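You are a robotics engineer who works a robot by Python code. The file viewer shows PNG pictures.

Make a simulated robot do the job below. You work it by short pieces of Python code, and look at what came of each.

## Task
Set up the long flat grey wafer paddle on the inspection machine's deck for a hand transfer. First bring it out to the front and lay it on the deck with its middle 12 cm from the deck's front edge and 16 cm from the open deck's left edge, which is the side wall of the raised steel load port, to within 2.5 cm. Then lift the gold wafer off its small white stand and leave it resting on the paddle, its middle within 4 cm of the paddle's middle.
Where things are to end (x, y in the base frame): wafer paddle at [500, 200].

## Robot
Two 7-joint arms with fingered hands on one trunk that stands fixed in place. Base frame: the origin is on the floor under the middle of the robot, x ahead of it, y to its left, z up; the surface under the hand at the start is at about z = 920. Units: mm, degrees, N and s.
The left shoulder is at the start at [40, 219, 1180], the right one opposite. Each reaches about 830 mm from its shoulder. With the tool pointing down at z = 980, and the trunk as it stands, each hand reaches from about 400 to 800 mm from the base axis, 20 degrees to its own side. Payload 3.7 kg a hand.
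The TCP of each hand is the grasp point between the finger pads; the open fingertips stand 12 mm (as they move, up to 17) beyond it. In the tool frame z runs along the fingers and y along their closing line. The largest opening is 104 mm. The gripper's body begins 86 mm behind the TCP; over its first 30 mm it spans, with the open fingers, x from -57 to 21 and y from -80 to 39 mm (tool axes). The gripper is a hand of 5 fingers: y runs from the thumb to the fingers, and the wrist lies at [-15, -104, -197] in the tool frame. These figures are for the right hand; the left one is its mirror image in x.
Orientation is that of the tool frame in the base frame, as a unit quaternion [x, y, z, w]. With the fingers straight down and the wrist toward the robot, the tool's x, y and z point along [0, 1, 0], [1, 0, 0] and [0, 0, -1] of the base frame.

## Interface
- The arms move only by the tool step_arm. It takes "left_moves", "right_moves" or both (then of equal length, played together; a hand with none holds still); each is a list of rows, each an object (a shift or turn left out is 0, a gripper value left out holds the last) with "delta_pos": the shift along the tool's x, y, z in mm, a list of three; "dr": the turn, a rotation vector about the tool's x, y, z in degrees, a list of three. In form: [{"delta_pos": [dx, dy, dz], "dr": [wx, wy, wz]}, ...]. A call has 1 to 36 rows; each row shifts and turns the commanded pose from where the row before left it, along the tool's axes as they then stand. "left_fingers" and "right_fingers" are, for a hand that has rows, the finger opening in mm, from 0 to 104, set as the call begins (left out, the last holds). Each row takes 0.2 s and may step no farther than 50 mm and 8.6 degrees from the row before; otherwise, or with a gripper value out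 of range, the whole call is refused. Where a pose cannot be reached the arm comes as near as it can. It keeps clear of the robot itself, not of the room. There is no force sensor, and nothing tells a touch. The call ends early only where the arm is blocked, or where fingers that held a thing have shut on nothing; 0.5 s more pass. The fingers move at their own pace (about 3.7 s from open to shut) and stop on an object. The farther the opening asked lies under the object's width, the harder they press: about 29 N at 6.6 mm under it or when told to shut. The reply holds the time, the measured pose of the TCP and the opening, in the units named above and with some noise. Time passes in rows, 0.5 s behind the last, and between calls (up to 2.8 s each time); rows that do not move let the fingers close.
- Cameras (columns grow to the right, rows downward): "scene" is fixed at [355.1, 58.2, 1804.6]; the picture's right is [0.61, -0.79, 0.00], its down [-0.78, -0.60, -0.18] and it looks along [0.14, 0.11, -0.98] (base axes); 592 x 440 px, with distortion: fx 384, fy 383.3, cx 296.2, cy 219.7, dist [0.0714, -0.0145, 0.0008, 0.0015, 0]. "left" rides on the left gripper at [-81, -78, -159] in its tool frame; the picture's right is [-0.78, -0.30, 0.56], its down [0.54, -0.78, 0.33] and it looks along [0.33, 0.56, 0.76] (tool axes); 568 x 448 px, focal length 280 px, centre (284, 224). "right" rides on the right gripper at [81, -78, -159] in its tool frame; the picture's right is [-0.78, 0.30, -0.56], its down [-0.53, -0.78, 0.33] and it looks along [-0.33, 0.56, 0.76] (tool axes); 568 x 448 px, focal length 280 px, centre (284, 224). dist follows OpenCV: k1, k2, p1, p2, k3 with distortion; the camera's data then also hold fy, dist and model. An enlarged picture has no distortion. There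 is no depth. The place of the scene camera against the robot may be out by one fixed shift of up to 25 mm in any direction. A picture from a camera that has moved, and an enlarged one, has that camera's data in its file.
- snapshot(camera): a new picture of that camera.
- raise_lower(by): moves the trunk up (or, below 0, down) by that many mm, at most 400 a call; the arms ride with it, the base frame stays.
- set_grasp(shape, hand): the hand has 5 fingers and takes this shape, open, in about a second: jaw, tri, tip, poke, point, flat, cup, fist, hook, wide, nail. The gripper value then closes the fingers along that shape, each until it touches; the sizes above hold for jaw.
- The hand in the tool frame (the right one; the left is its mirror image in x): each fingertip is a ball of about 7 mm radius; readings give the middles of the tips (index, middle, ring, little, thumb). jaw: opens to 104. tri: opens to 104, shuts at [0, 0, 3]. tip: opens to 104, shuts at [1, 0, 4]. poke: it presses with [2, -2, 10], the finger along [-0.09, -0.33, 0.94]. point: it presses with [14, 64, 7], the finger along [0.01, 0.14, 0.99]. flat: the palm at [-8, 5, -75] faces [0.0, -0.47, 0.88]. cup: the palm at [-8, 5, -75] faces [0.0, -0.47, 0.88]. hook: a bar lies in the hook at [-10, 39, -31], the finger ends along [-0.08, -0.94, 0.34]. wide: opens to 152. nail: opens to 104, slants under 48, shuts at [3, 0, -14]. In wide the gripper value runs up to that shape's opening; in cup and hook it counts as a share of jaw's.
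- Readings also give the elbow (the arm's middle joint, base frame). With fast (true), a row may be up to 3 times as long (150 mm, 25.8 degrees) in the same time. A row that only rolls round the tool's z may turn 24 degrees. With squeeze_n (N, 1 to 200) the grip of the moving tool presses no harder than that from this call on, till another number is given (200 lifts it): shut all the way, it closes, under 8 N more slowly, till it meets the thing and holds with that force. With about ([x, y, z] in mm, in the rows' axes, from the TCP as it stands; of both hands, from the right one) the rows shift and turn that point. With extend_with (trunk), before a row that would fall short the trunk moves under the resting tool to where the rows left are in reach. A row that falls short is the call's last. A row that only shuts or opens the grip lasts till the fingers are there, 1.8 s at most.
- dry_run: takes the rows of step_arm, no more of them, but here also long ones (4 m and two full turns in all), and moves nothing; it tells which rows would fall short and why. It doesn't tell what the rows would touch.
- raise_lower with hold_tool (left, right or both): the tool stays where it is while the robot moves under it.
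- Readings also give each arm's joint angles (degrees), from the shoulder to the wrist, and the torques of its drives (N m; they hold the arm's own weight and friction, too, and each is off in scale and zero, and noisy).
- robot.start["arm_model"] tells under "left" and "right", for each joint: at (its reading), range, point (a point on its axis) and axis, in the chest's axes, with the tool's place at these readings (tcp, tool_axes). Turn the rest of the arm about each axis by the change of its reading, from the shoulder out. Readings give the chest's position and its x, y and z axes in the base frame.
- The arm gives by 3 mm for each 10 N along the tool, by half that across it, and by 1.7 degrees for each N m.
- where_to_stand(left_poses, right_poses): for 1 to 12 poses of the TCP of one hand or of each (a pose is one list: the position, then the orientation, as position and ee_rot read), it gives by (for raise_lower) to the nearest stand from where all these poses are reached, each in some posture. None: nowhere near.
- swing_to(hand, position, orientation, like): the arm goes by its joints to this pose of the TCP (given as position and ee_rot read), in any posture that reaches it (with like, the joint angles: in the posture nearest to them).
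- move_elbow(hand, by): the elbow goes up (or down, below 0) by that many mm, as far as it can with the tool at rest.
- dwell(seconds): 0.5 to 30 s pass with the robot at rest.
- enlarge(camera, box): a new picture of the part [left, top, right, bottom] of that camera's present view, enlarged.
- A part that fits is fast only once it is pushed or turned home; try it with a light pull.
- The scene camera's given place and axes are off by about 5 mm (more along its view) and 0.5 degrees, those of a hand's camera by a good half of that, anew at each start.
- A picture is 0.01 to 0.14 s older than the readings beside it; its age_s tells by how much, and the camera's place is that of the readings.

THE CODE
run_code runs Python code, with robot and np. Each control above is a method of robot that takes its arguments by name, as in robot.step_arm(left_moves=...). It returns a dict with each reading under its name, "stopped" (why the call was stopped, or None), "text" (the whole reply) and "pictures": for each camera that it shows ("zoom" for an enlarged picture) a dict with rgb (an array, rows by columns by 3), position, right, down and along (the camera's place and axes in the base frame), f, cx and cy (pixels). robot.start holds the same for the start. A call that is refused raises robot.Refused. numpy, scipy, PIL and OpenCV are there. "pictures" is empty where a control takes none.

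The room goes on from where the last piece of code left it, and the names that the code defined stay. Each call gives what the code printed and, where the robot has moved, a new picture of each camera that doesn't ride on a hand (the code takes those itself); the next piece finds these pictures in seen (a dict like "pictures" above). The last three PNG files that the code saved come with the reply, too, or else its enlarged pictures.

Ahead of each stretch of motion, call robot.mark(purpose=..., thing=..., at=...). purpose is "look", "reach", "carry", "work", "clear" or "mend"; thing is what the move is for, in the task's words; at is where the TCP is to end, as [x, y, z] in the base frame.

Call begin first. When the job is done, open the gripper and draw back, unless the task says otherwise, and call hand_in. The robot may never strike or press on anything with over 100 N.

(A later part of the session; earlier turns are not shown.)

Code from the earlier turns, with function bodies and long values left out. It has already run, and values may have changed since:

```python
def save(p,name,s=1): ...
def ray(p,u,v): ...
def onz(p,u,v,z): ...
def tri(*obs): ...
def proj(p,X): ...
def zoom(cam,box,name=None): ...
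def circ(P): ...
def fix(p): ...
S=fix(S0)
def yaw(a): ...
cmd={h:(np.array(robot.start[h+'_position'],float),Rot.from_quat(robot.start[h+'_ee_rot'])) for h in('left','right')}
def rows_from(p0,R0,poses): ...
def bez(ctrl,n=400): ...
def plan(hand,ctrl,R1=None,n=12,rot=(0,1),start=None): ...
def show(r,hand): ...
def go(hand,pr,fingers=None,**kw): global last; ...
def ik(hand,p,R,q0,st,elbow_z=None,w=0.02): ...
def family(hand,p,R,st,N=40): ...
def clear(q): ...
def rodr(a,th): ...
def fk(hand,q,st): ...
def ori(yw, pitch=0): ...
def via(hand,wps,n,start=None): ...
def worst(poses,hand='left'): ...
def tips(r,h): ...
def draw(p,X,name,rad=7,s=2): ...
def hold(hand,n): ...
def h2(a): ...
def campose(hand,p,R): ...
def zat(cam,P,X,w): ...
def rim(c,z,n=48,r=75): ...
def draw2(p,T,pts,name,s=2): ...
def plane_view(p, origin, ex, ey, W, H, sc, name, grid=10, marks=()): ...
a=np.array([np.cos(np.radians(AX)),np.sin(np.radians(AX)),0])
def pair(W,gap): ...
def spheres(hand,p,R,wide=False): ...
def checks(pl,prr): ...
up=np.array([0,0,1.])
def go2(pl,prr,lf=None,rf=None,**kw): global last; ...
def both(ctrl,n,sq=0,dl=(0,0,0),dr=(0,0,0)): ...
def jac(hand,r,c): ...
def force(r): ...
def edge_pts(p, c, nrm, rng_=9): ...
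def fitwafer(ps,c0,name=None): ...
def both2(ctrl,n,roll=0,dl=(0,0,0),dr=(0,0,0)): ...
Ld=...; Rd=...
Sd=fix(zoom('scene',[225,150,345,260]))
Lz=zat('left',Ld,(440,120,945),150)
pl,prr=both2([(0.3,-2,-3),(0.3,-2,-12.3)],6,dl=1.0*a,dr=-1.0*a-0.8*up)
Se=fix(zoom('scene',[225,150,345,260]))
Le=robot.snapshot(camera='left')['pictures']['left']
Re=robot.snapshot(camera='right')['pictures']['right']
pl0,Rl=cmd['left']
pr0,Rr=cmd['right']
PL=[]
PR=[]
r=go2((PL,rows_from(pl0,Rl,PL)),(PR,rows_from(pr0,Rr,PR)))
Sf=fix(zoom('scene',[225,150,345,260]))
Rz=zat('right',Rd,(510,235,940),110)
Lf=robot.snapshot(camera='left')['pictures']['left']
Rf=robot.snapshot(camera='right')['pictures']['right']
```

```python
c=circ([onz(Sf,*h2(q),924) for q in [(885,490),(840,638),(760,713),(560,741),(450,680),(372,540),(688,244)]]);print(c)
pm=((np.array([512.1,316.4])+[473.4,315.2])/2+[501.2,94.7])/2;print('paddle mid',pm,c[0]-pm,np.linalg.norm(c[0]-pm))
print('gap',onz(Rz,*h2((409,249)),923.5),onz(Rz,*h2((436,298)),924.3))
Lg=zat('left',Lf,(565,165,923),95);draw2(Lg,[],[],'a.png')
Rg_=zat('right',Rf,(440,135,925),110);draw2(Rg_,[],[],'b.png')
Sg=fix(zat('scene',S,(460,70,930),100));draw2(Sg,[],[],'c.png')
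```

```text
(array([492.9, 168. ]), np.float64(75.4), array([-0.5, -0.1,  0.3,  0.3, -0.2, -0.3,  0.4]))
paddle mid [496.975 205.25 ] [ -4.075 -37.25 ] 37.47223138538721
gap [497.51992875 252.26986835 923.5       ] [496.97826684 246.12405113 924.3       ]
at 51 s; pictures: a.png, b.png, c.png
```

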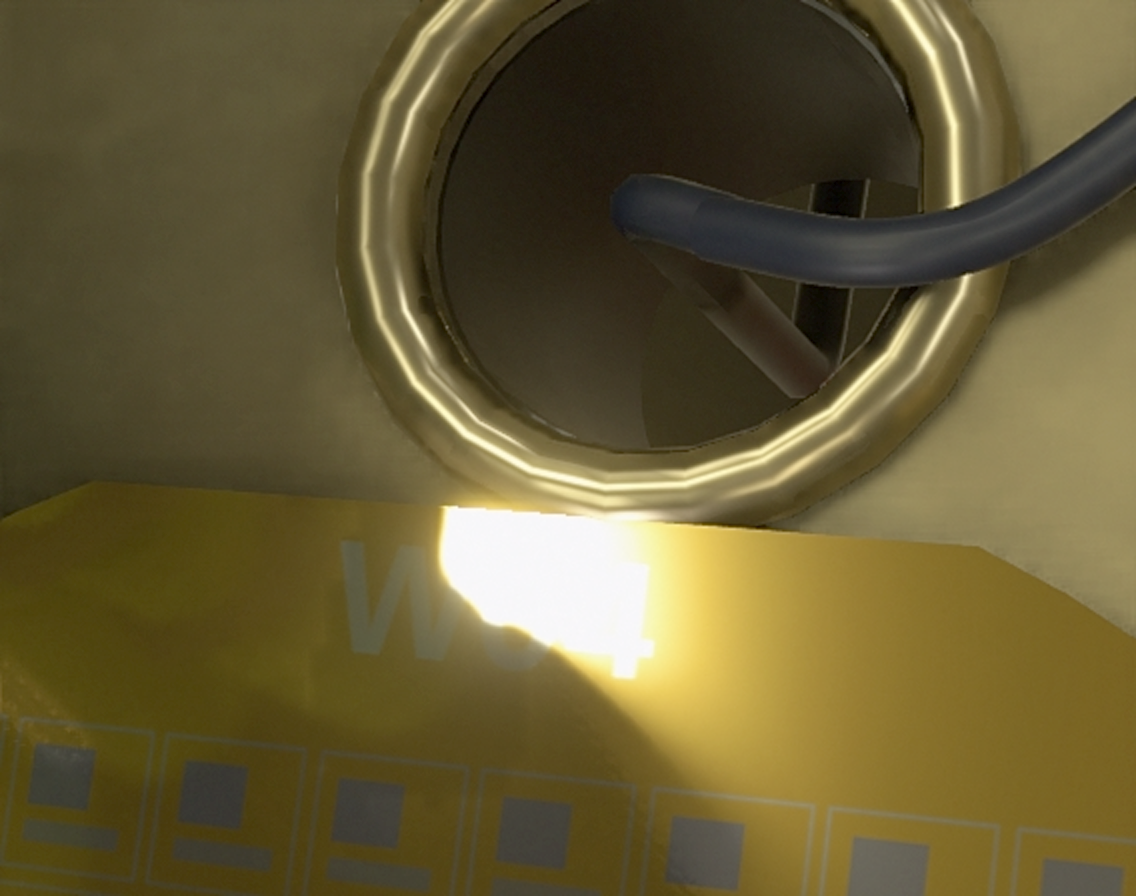

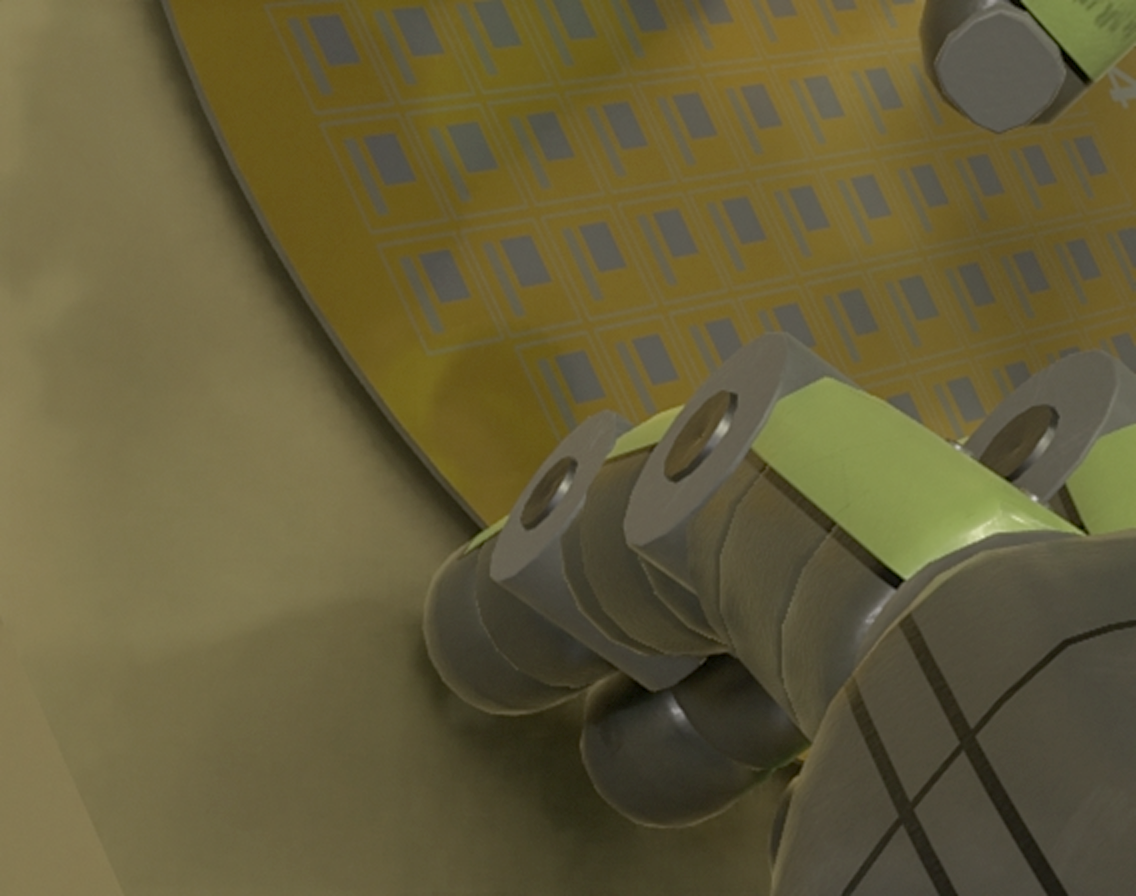

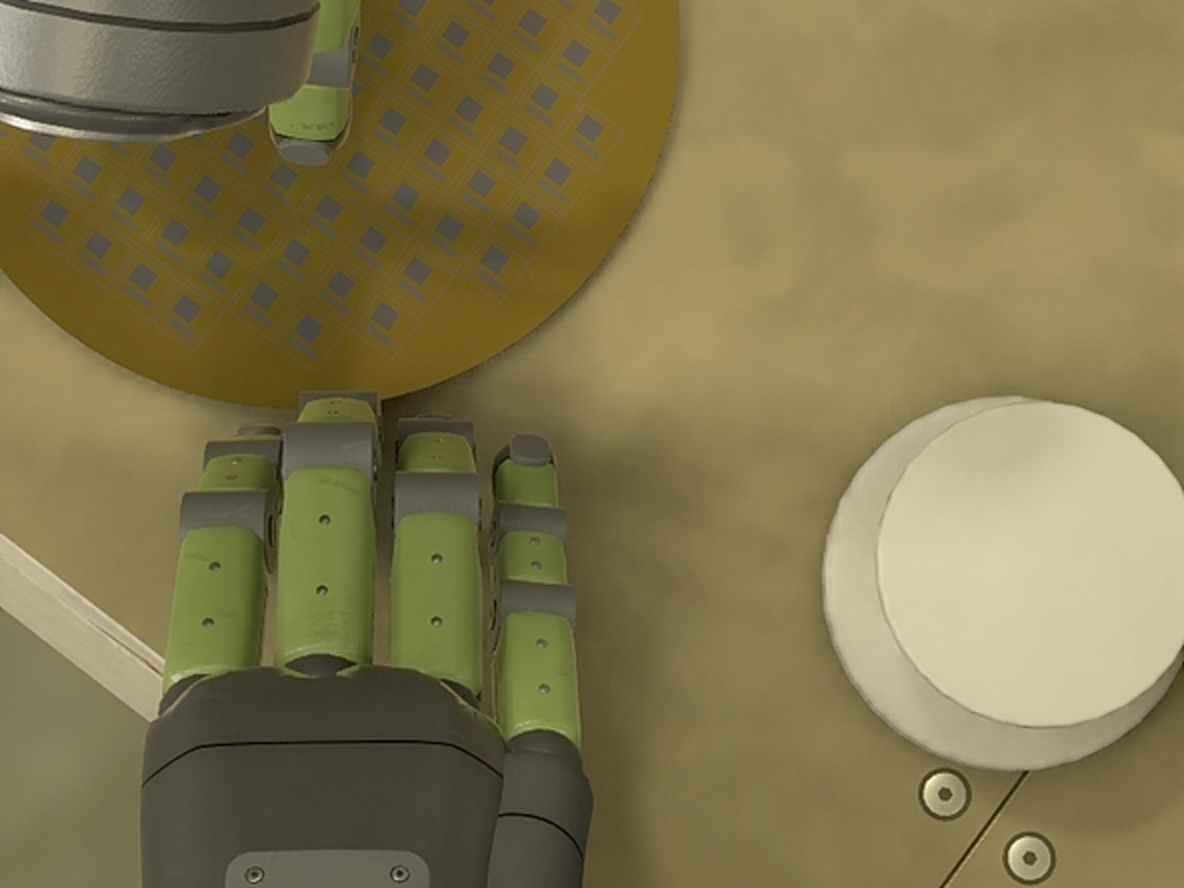

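```python
print('nail',onz(Sg,*h2((258,428)),926))
pl0,Rl=cmd['left'];pr0,Rr=cmd['right']
pl=plan('left',[pl0+up*60+a*3,(480,235,1040),(415,275,1045)],ori(5,0),n=11,rot=(0.15,1))
prr=plan('right',[pr0+np.array([13,-16,2.5]),pr0+np.array([30,-27.5,-0.8])],n=8);prr=(prr[0]+[prr[0][-1]]*3,prr[1]+[{}]*3)
txt=robot.dry_run(left_moves=pl[1],right_moves=prr[1])['text'];ck=np.min(checks(pl[0],prr[0]),0);print(txt,ck,[o[2:4] for o in worst(pl[0])])
if txt.startswith('every') and ck[0]>20 and ck[2]>20:
    robot.mark(purpose='mend',thing='gold wafer',at=(prr[0][-1][0]+[0,11,0]).round().tolist())
    r=go2(pl,prr)
    Sh=fix(zoom('scene',[228,158,353,273]));draw2(Sh,[],rim((492.9,168),924),'a.png')
    Lh=robot.snapshot(camera='left')['pictures']['left'];Lz=zat('left',Lh,(458,100,926),70);draw2(Lz,[],[],'b.png')
```

```text
nail [424.59490702 125.56111481 926.        ]
every row is in reach
left fingertips at the last pose, as now bent (base frame): [[469.0, 272.0, 1041.0], [472.0, 290.0, 1041.0], [471.0, 307.0, 1045.0], [467.0, 321.0, 1064.0], [354.0, 269.0, 1043.0]]
right fingertips at the last pose, as now bent (base frame): [[450.0, 91.0, 927.0], [462.0, 79.0, 928.0], [472.0, 65.0, 932.0], [477.0, 49.0, 953.0], [323.0, -16.0, 933.0]] [ 48 116  40   3] [(41, 78), (41, 77), (41, 74), (45, 70), (52, 64), (62, 56), (74, 49), (85, 43), (93, 39), (99, 37), (100, 36)]
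-- left err [ 0.3 -0.7 -0.4] [-0.2  0.1 -0.2]
stopped None t 54.6
position [415.3, 274.3, 1044.6]
ee_rot [0.677, 0.736, -0.002, 0.001]
finger_gap 97.8
fingertips [[-5.7, 53.9, 3.8], [11.2, 59.1, 4.2], [28.2, 58.4, -0.1], [43.2, 57.7, -19.0], [0.2, -60.2, 2.1]]
joint angles [106.1, 74.2, -92.9, 132.8, 68.6, -79.8, 65.2]
joint torques [6.26, -2.56, 4.62, -1.36, -0.98, 0.16, 0.12]
elbow [142.7, 518.8, 1206.2]
chest [1.9, 1.9, 1179.3]
[[469.5, 273.1, 1040.7], [473.3, 290.4, 1040.3], [471.1, 307.3, 1044.5], [469.2, 322.2, 1063.3], [355.3, 269.5, 1042.6]]
-- right err [-1.7 -0.9  2.1] [ 0.2 -0.1 -0.2]
stopped None t 54.6
position [388.7, 35.4, 917.2]
ee_rot [0.44, 0.897, -0.021, 0.018]
finger_gap 151.9
fingertips [[7.2, 81.9, -13.5], [-11.0, 83.7, -14.5], [-27.4, 82.8, -17.0], [-44.5, 76.8, -36.6], [-0.1, -84.1, -15.1]]
joint angles [95.6, 20.0, -108.5, 121.0, -131.5, 62.9, -103.4]
joint torques [12.46, -0.79, 7.32, 2.21, -0.75, 0.05, -0.05]
elbow [345.4, -312.1, 1201.3]
chest [1.9, 1.9, 1179.3]
[[448.9, 91.9, 928.5], [461.4, 78.7, 930.4], [470.7, 65.3, 933.8], [476.2, 49.2, 954.3], [322.0, -15.3, 934.1]]
at 55 s; pictures: scene, a.png, b.png
```

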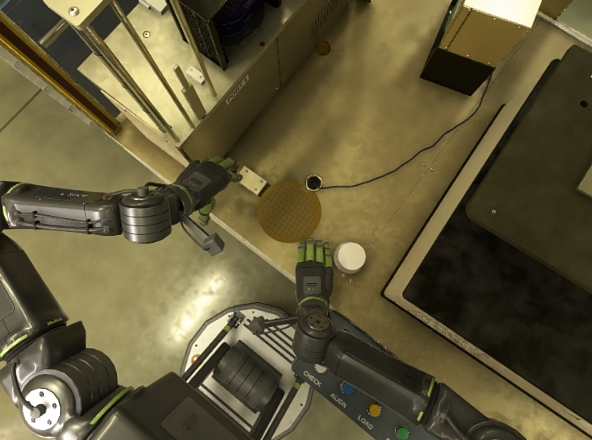

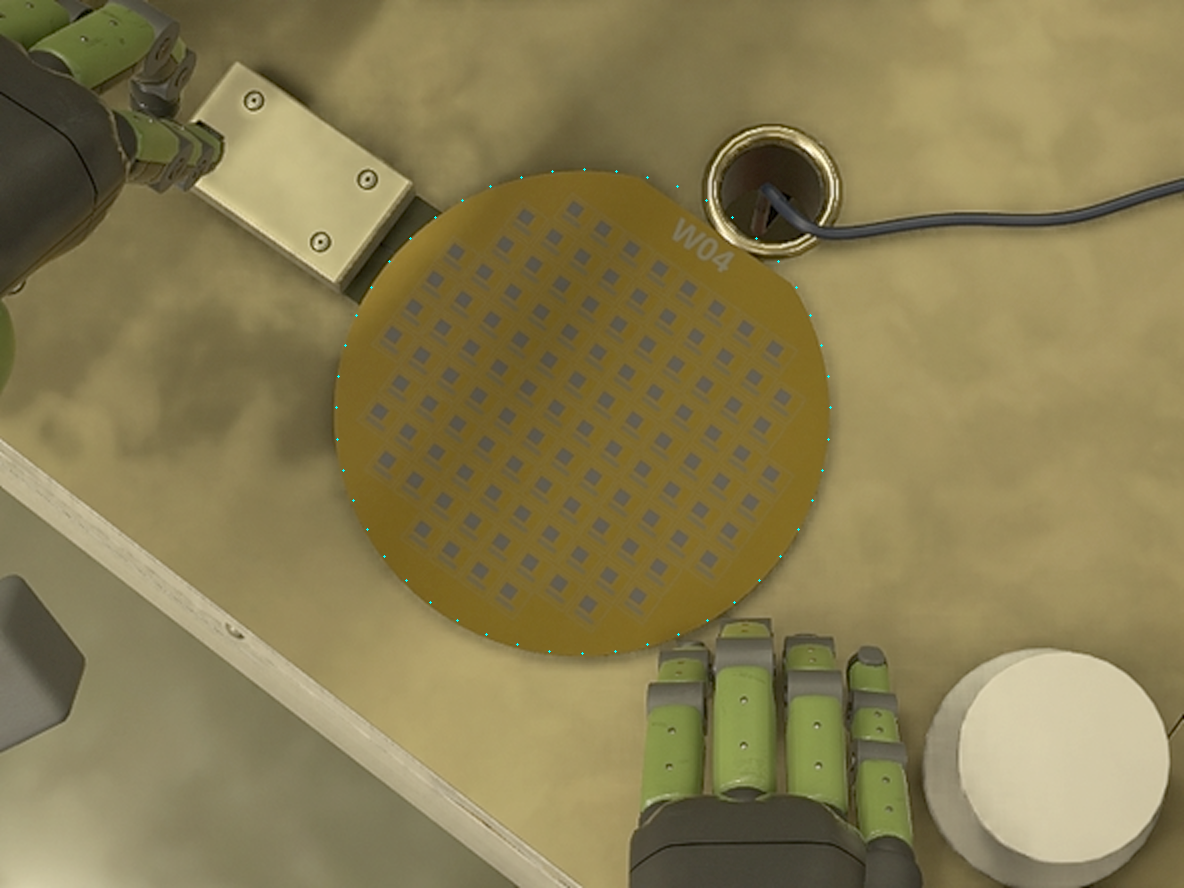

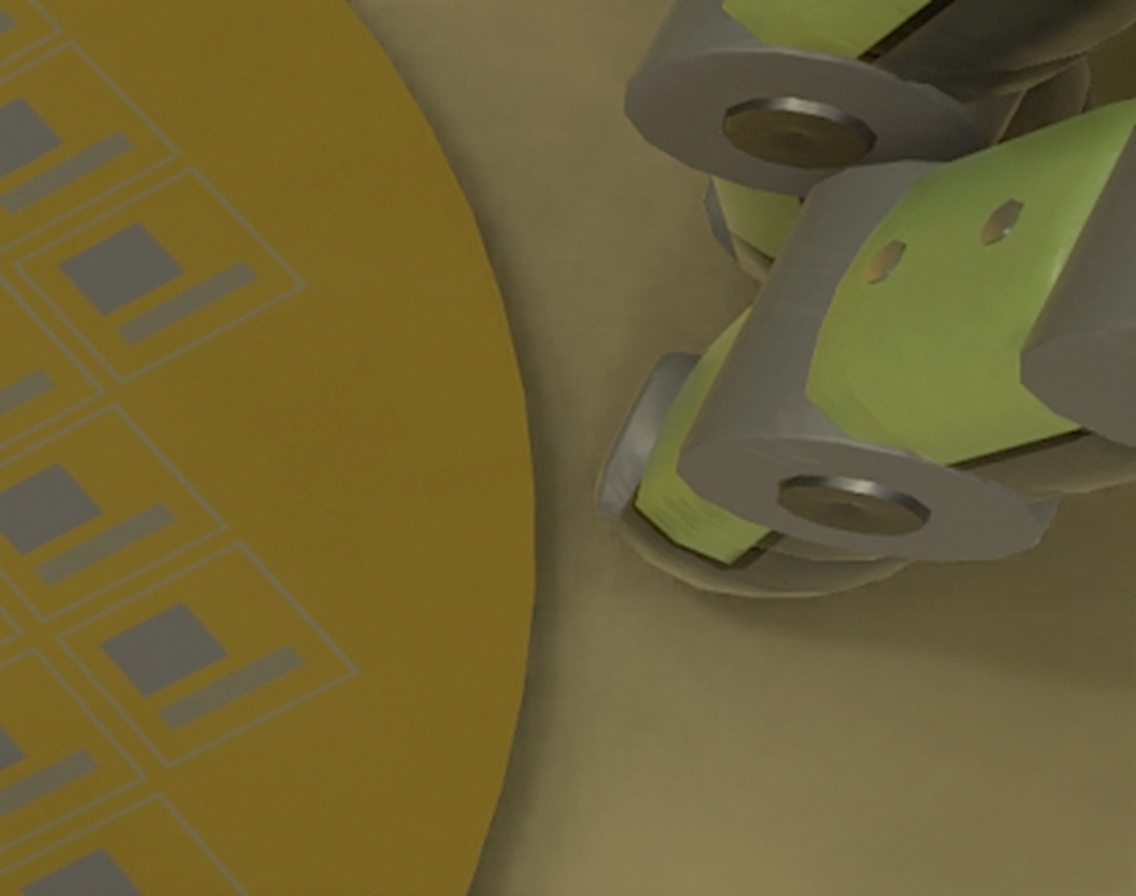

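```python
pr0,Rr=cmd['right']
robot.mark(purpose='mend',thing='gold wafer',at=(pr0+[0,8.5,-1]).round().tolist())
r=go('right',plan('right',[pr0+np.array([0,2,-1.2]),pr0+np.array([0,8.5,-1.0])],n=5));print(tips(r,'right').round(1))
Si=fix(zoom('scene',[228,158,353,273]));draw2(Si,[],rim((492.9,168),924),'a.png')
Lz=zat('left',Lh,(458,100,926),70);draw2(Lz,[],[],'b.png')
Ri=robot.snapshot(camera='right')['pictures']['right'];Rz=zat('right',Ri,(490,205,925),130);draw2(Rz,[],[],'c.png')
```

```text
stopped None t 55.8
position [390.2, 44.3, 914.2]
ee_rot [0.44, 0.897, -0.021, 0.018]
finger_gap 151.9
fingertips [[7.2, 81.9, -13.5], [-11.0, 83.7, -14.5], [-27.4, 82.8, -17.0], [-44.5, 76.8, -36.6], [-0.1, -84.1, -15.1]]
joint angles [95.3, 18.4, -108.2, 120.0, -131.3, 63.3, -103.0]
joint torques [12.43, -0.65, 7.25, 1.69, -0.75, 0.1, 0.08]
elbow [345.4, -302.7, 1201.6]
chest [1.9, 1.9, 1179.3]
[[450.4 100.8 925.5]
 [462.9  87.6 927.4]
 [472.2  74.2 930.8]
 [477.7  58.1 951.3]
 [323.5  -6.4 931.1]]
at 56 s; pictures: scene, a.png, b.png, c.png
```

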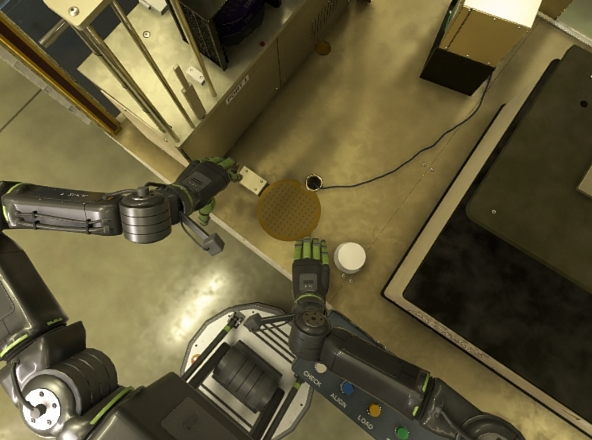

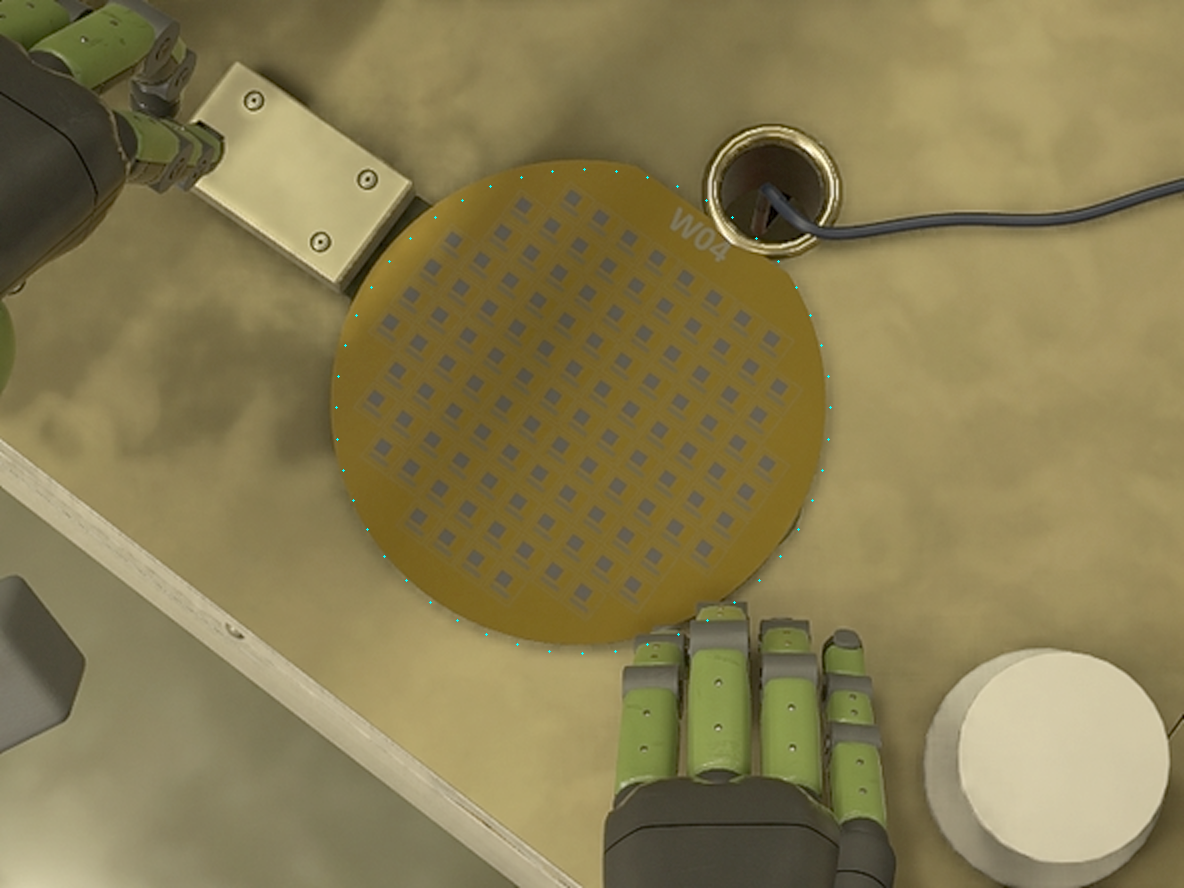

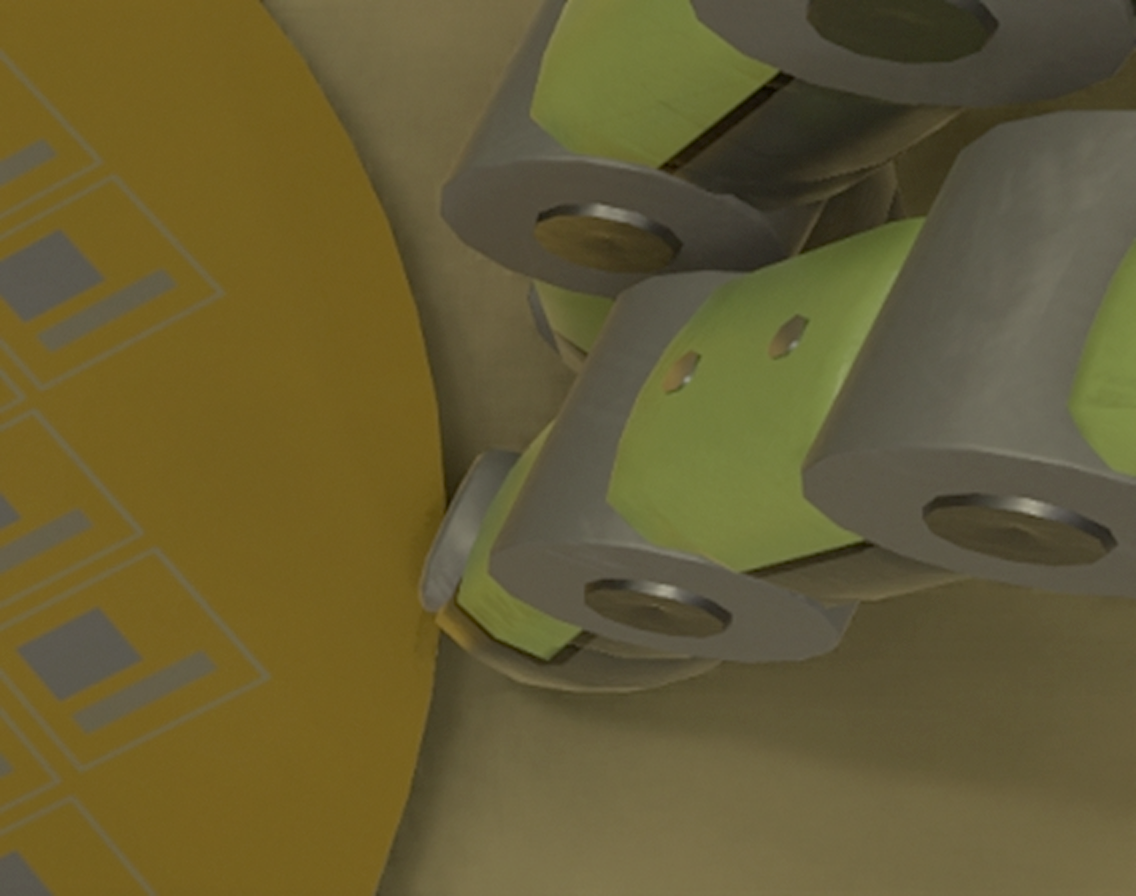

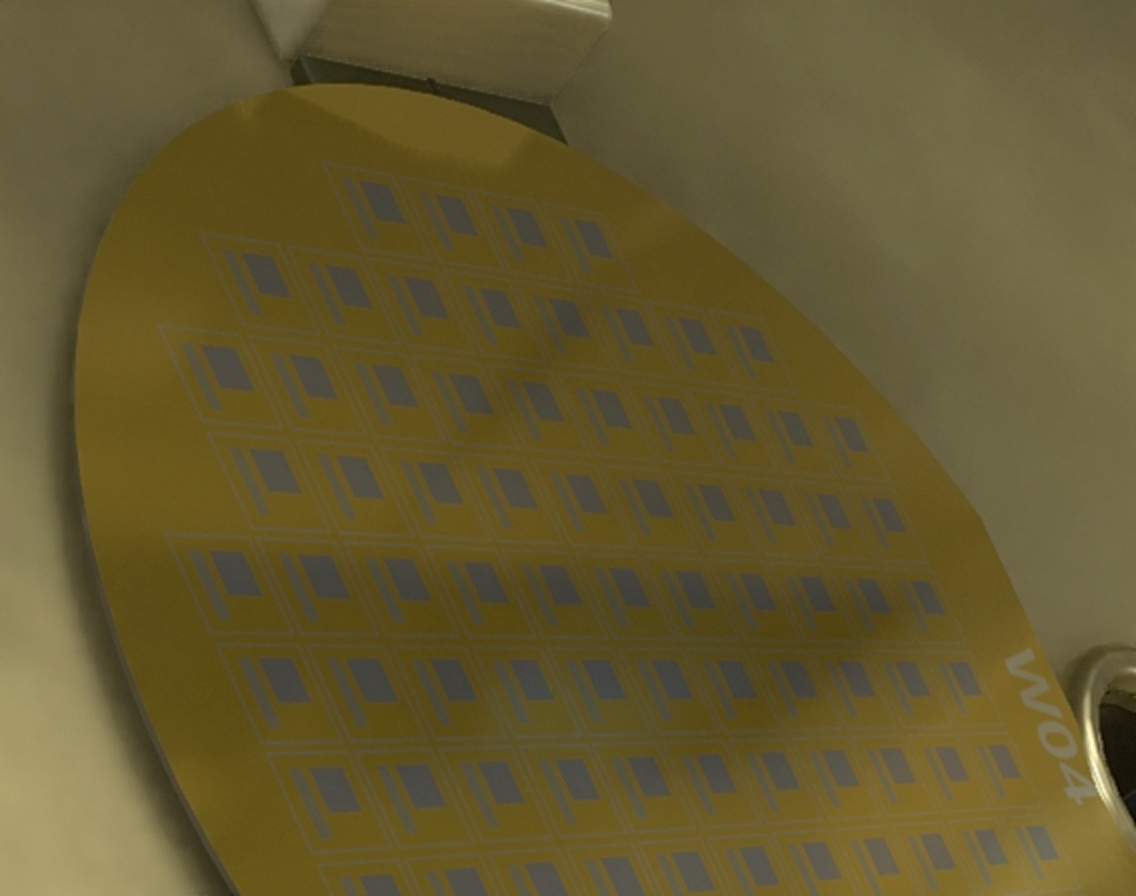

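```python
pr0,Rr=cmd['right'];end=np.array([355,-10,1030.])
pr=plan('right',[pr0+np.array([-18,-18,3]),pr0+np.array([-32,-30,50]),end],n=8)
txt=robot.dry_run(right_moves=pr[1])['text'];print(txt[:40],[(p-pr0).round().tolist() for p,_ in pr[0]])
if txt.startswith('every'):
    robot.mark(purpose='clear',thing='gold wafer',at=end.tolist())
    r=go('right',pr)
    Sj=fix(zoom('scene',[228,158,353,273]));draw2(Sj,[],rim((494.8,171),924),'a.png')
    Lj=robot.snapshot(camera='left')['pictures']['left'];Rj=robot.snapshot(camera='right')['pictures']['right'];draw2(Lj,[],[],'b.png');draw2(Rj,[],[],'c.png')
    x=fitwafer([Lj,Rj],np.array([495,171,925.]))
    E=edge_pts(Sj,np.array([494.8,171,924]),[0,0,1],4);c=circ([onz(Sj,*e,924) for e in E]);print(len(E),c[:2],np.linalg.norm(c[0]-pm))
```

```text
every row is in reach
right fingertips a [[-4.0, -4.0, 1.0], [-12.0, -12.0, 10.0], [-21.0, -22.0, 28.0], [-28.0, -31.0, 51.0], [-32.0, -40.0, 76.0], [-34.0, -48.0, 97.0], [-35.0, -53.0, 111.0], [-35.0, -55.0, 116.0]]
stopped None t 57.8
position [353.9, -11.5, 1029.1]
ee_rot [0.44, 0.897, -0.021, 0.018]
finger_gap 151.9
fingertips [[7.2, 81.9, -13.5], [-11.0, 83.7, -14.5], [-27.4, 82.8, -17.0], [-44.5, 76.8, -36.6], [-0.1, -84.1, -15.1]]
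joint angles [111.1, 31.0, -98.9, 133.2, -110.6, 67.3, -108.7]
joint torques [11.86, 0.06, 6.7, -0.59, -0.69, -0.02, -0.03]
elbow [304.1, -363.7, 1280.2]
chest [1.6, 1.4, 1179.8]
centre [495.7 171.7 925.6] slope along a, t (deg) [-0.2  1.4] [75, 66] 0.82
72 (array([494.4, 171.3]), np.float64(75.3)) 34.04751275790932
at 58 s; pictures: scene, a.png, b.png, c.png
```

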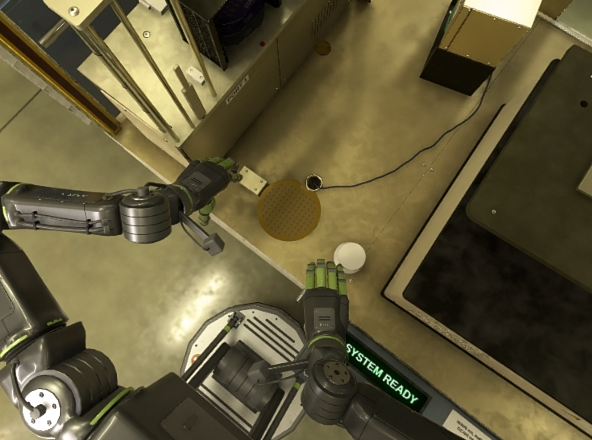

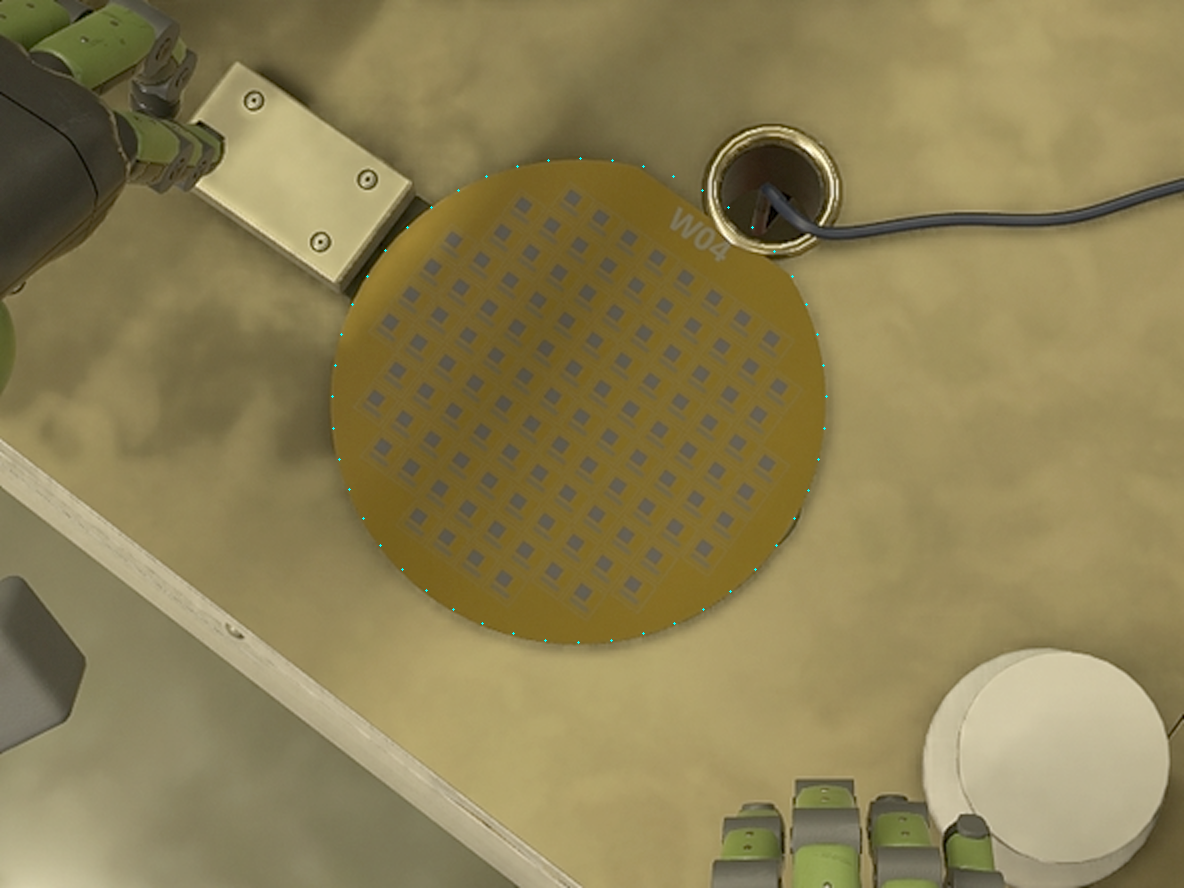

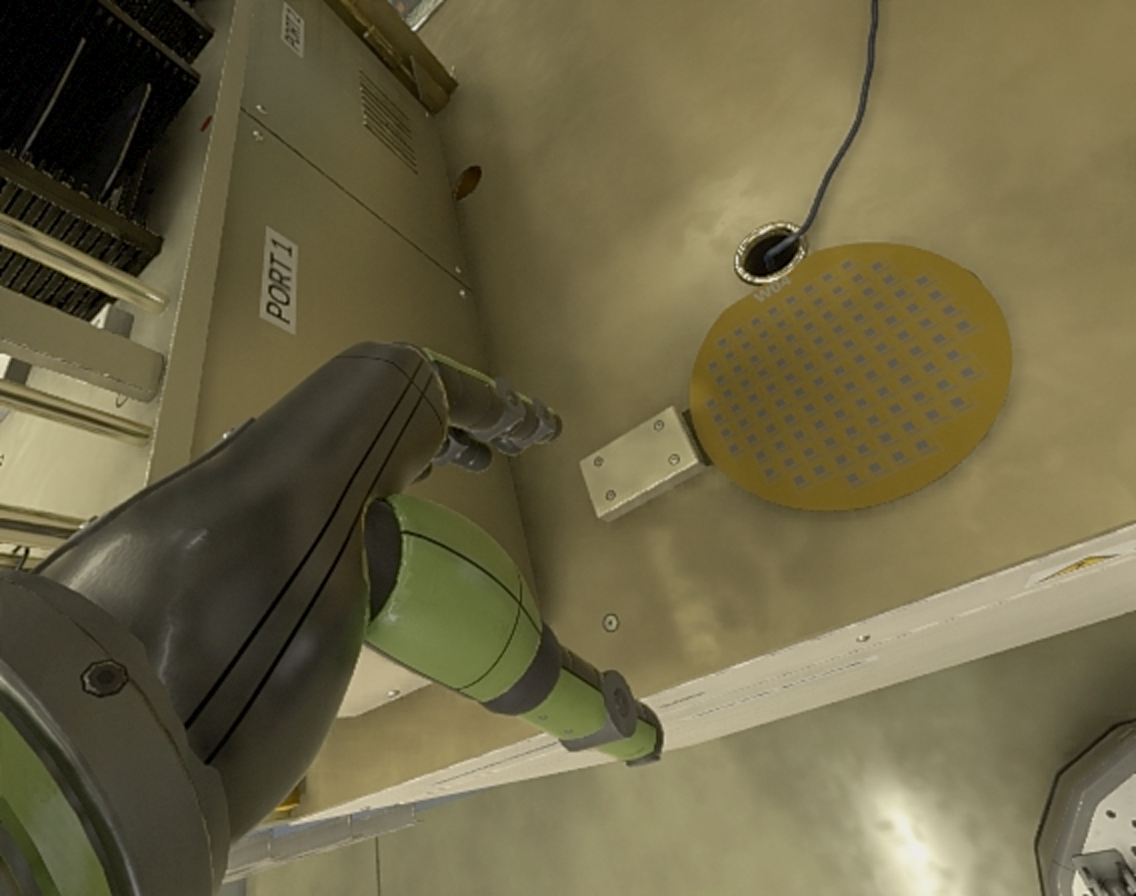

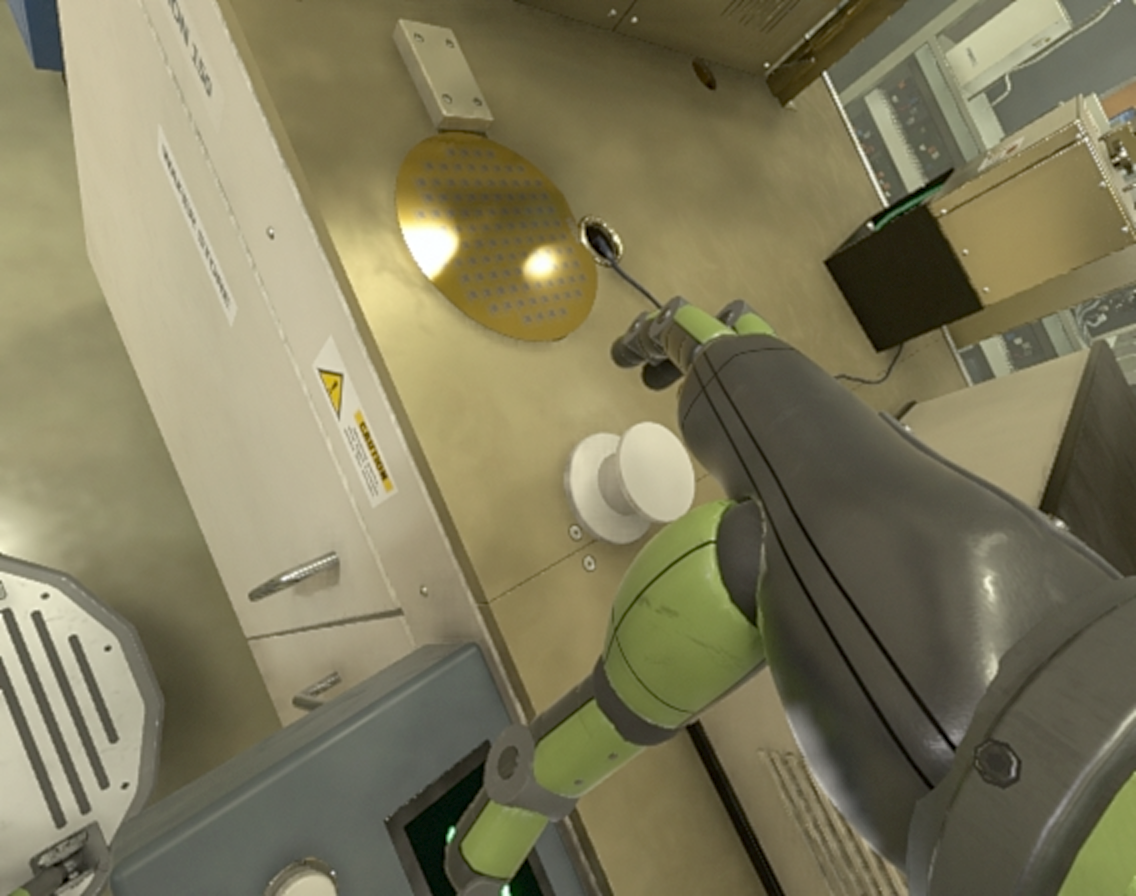

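Request:
hand_in()

```text
Handed in.
```

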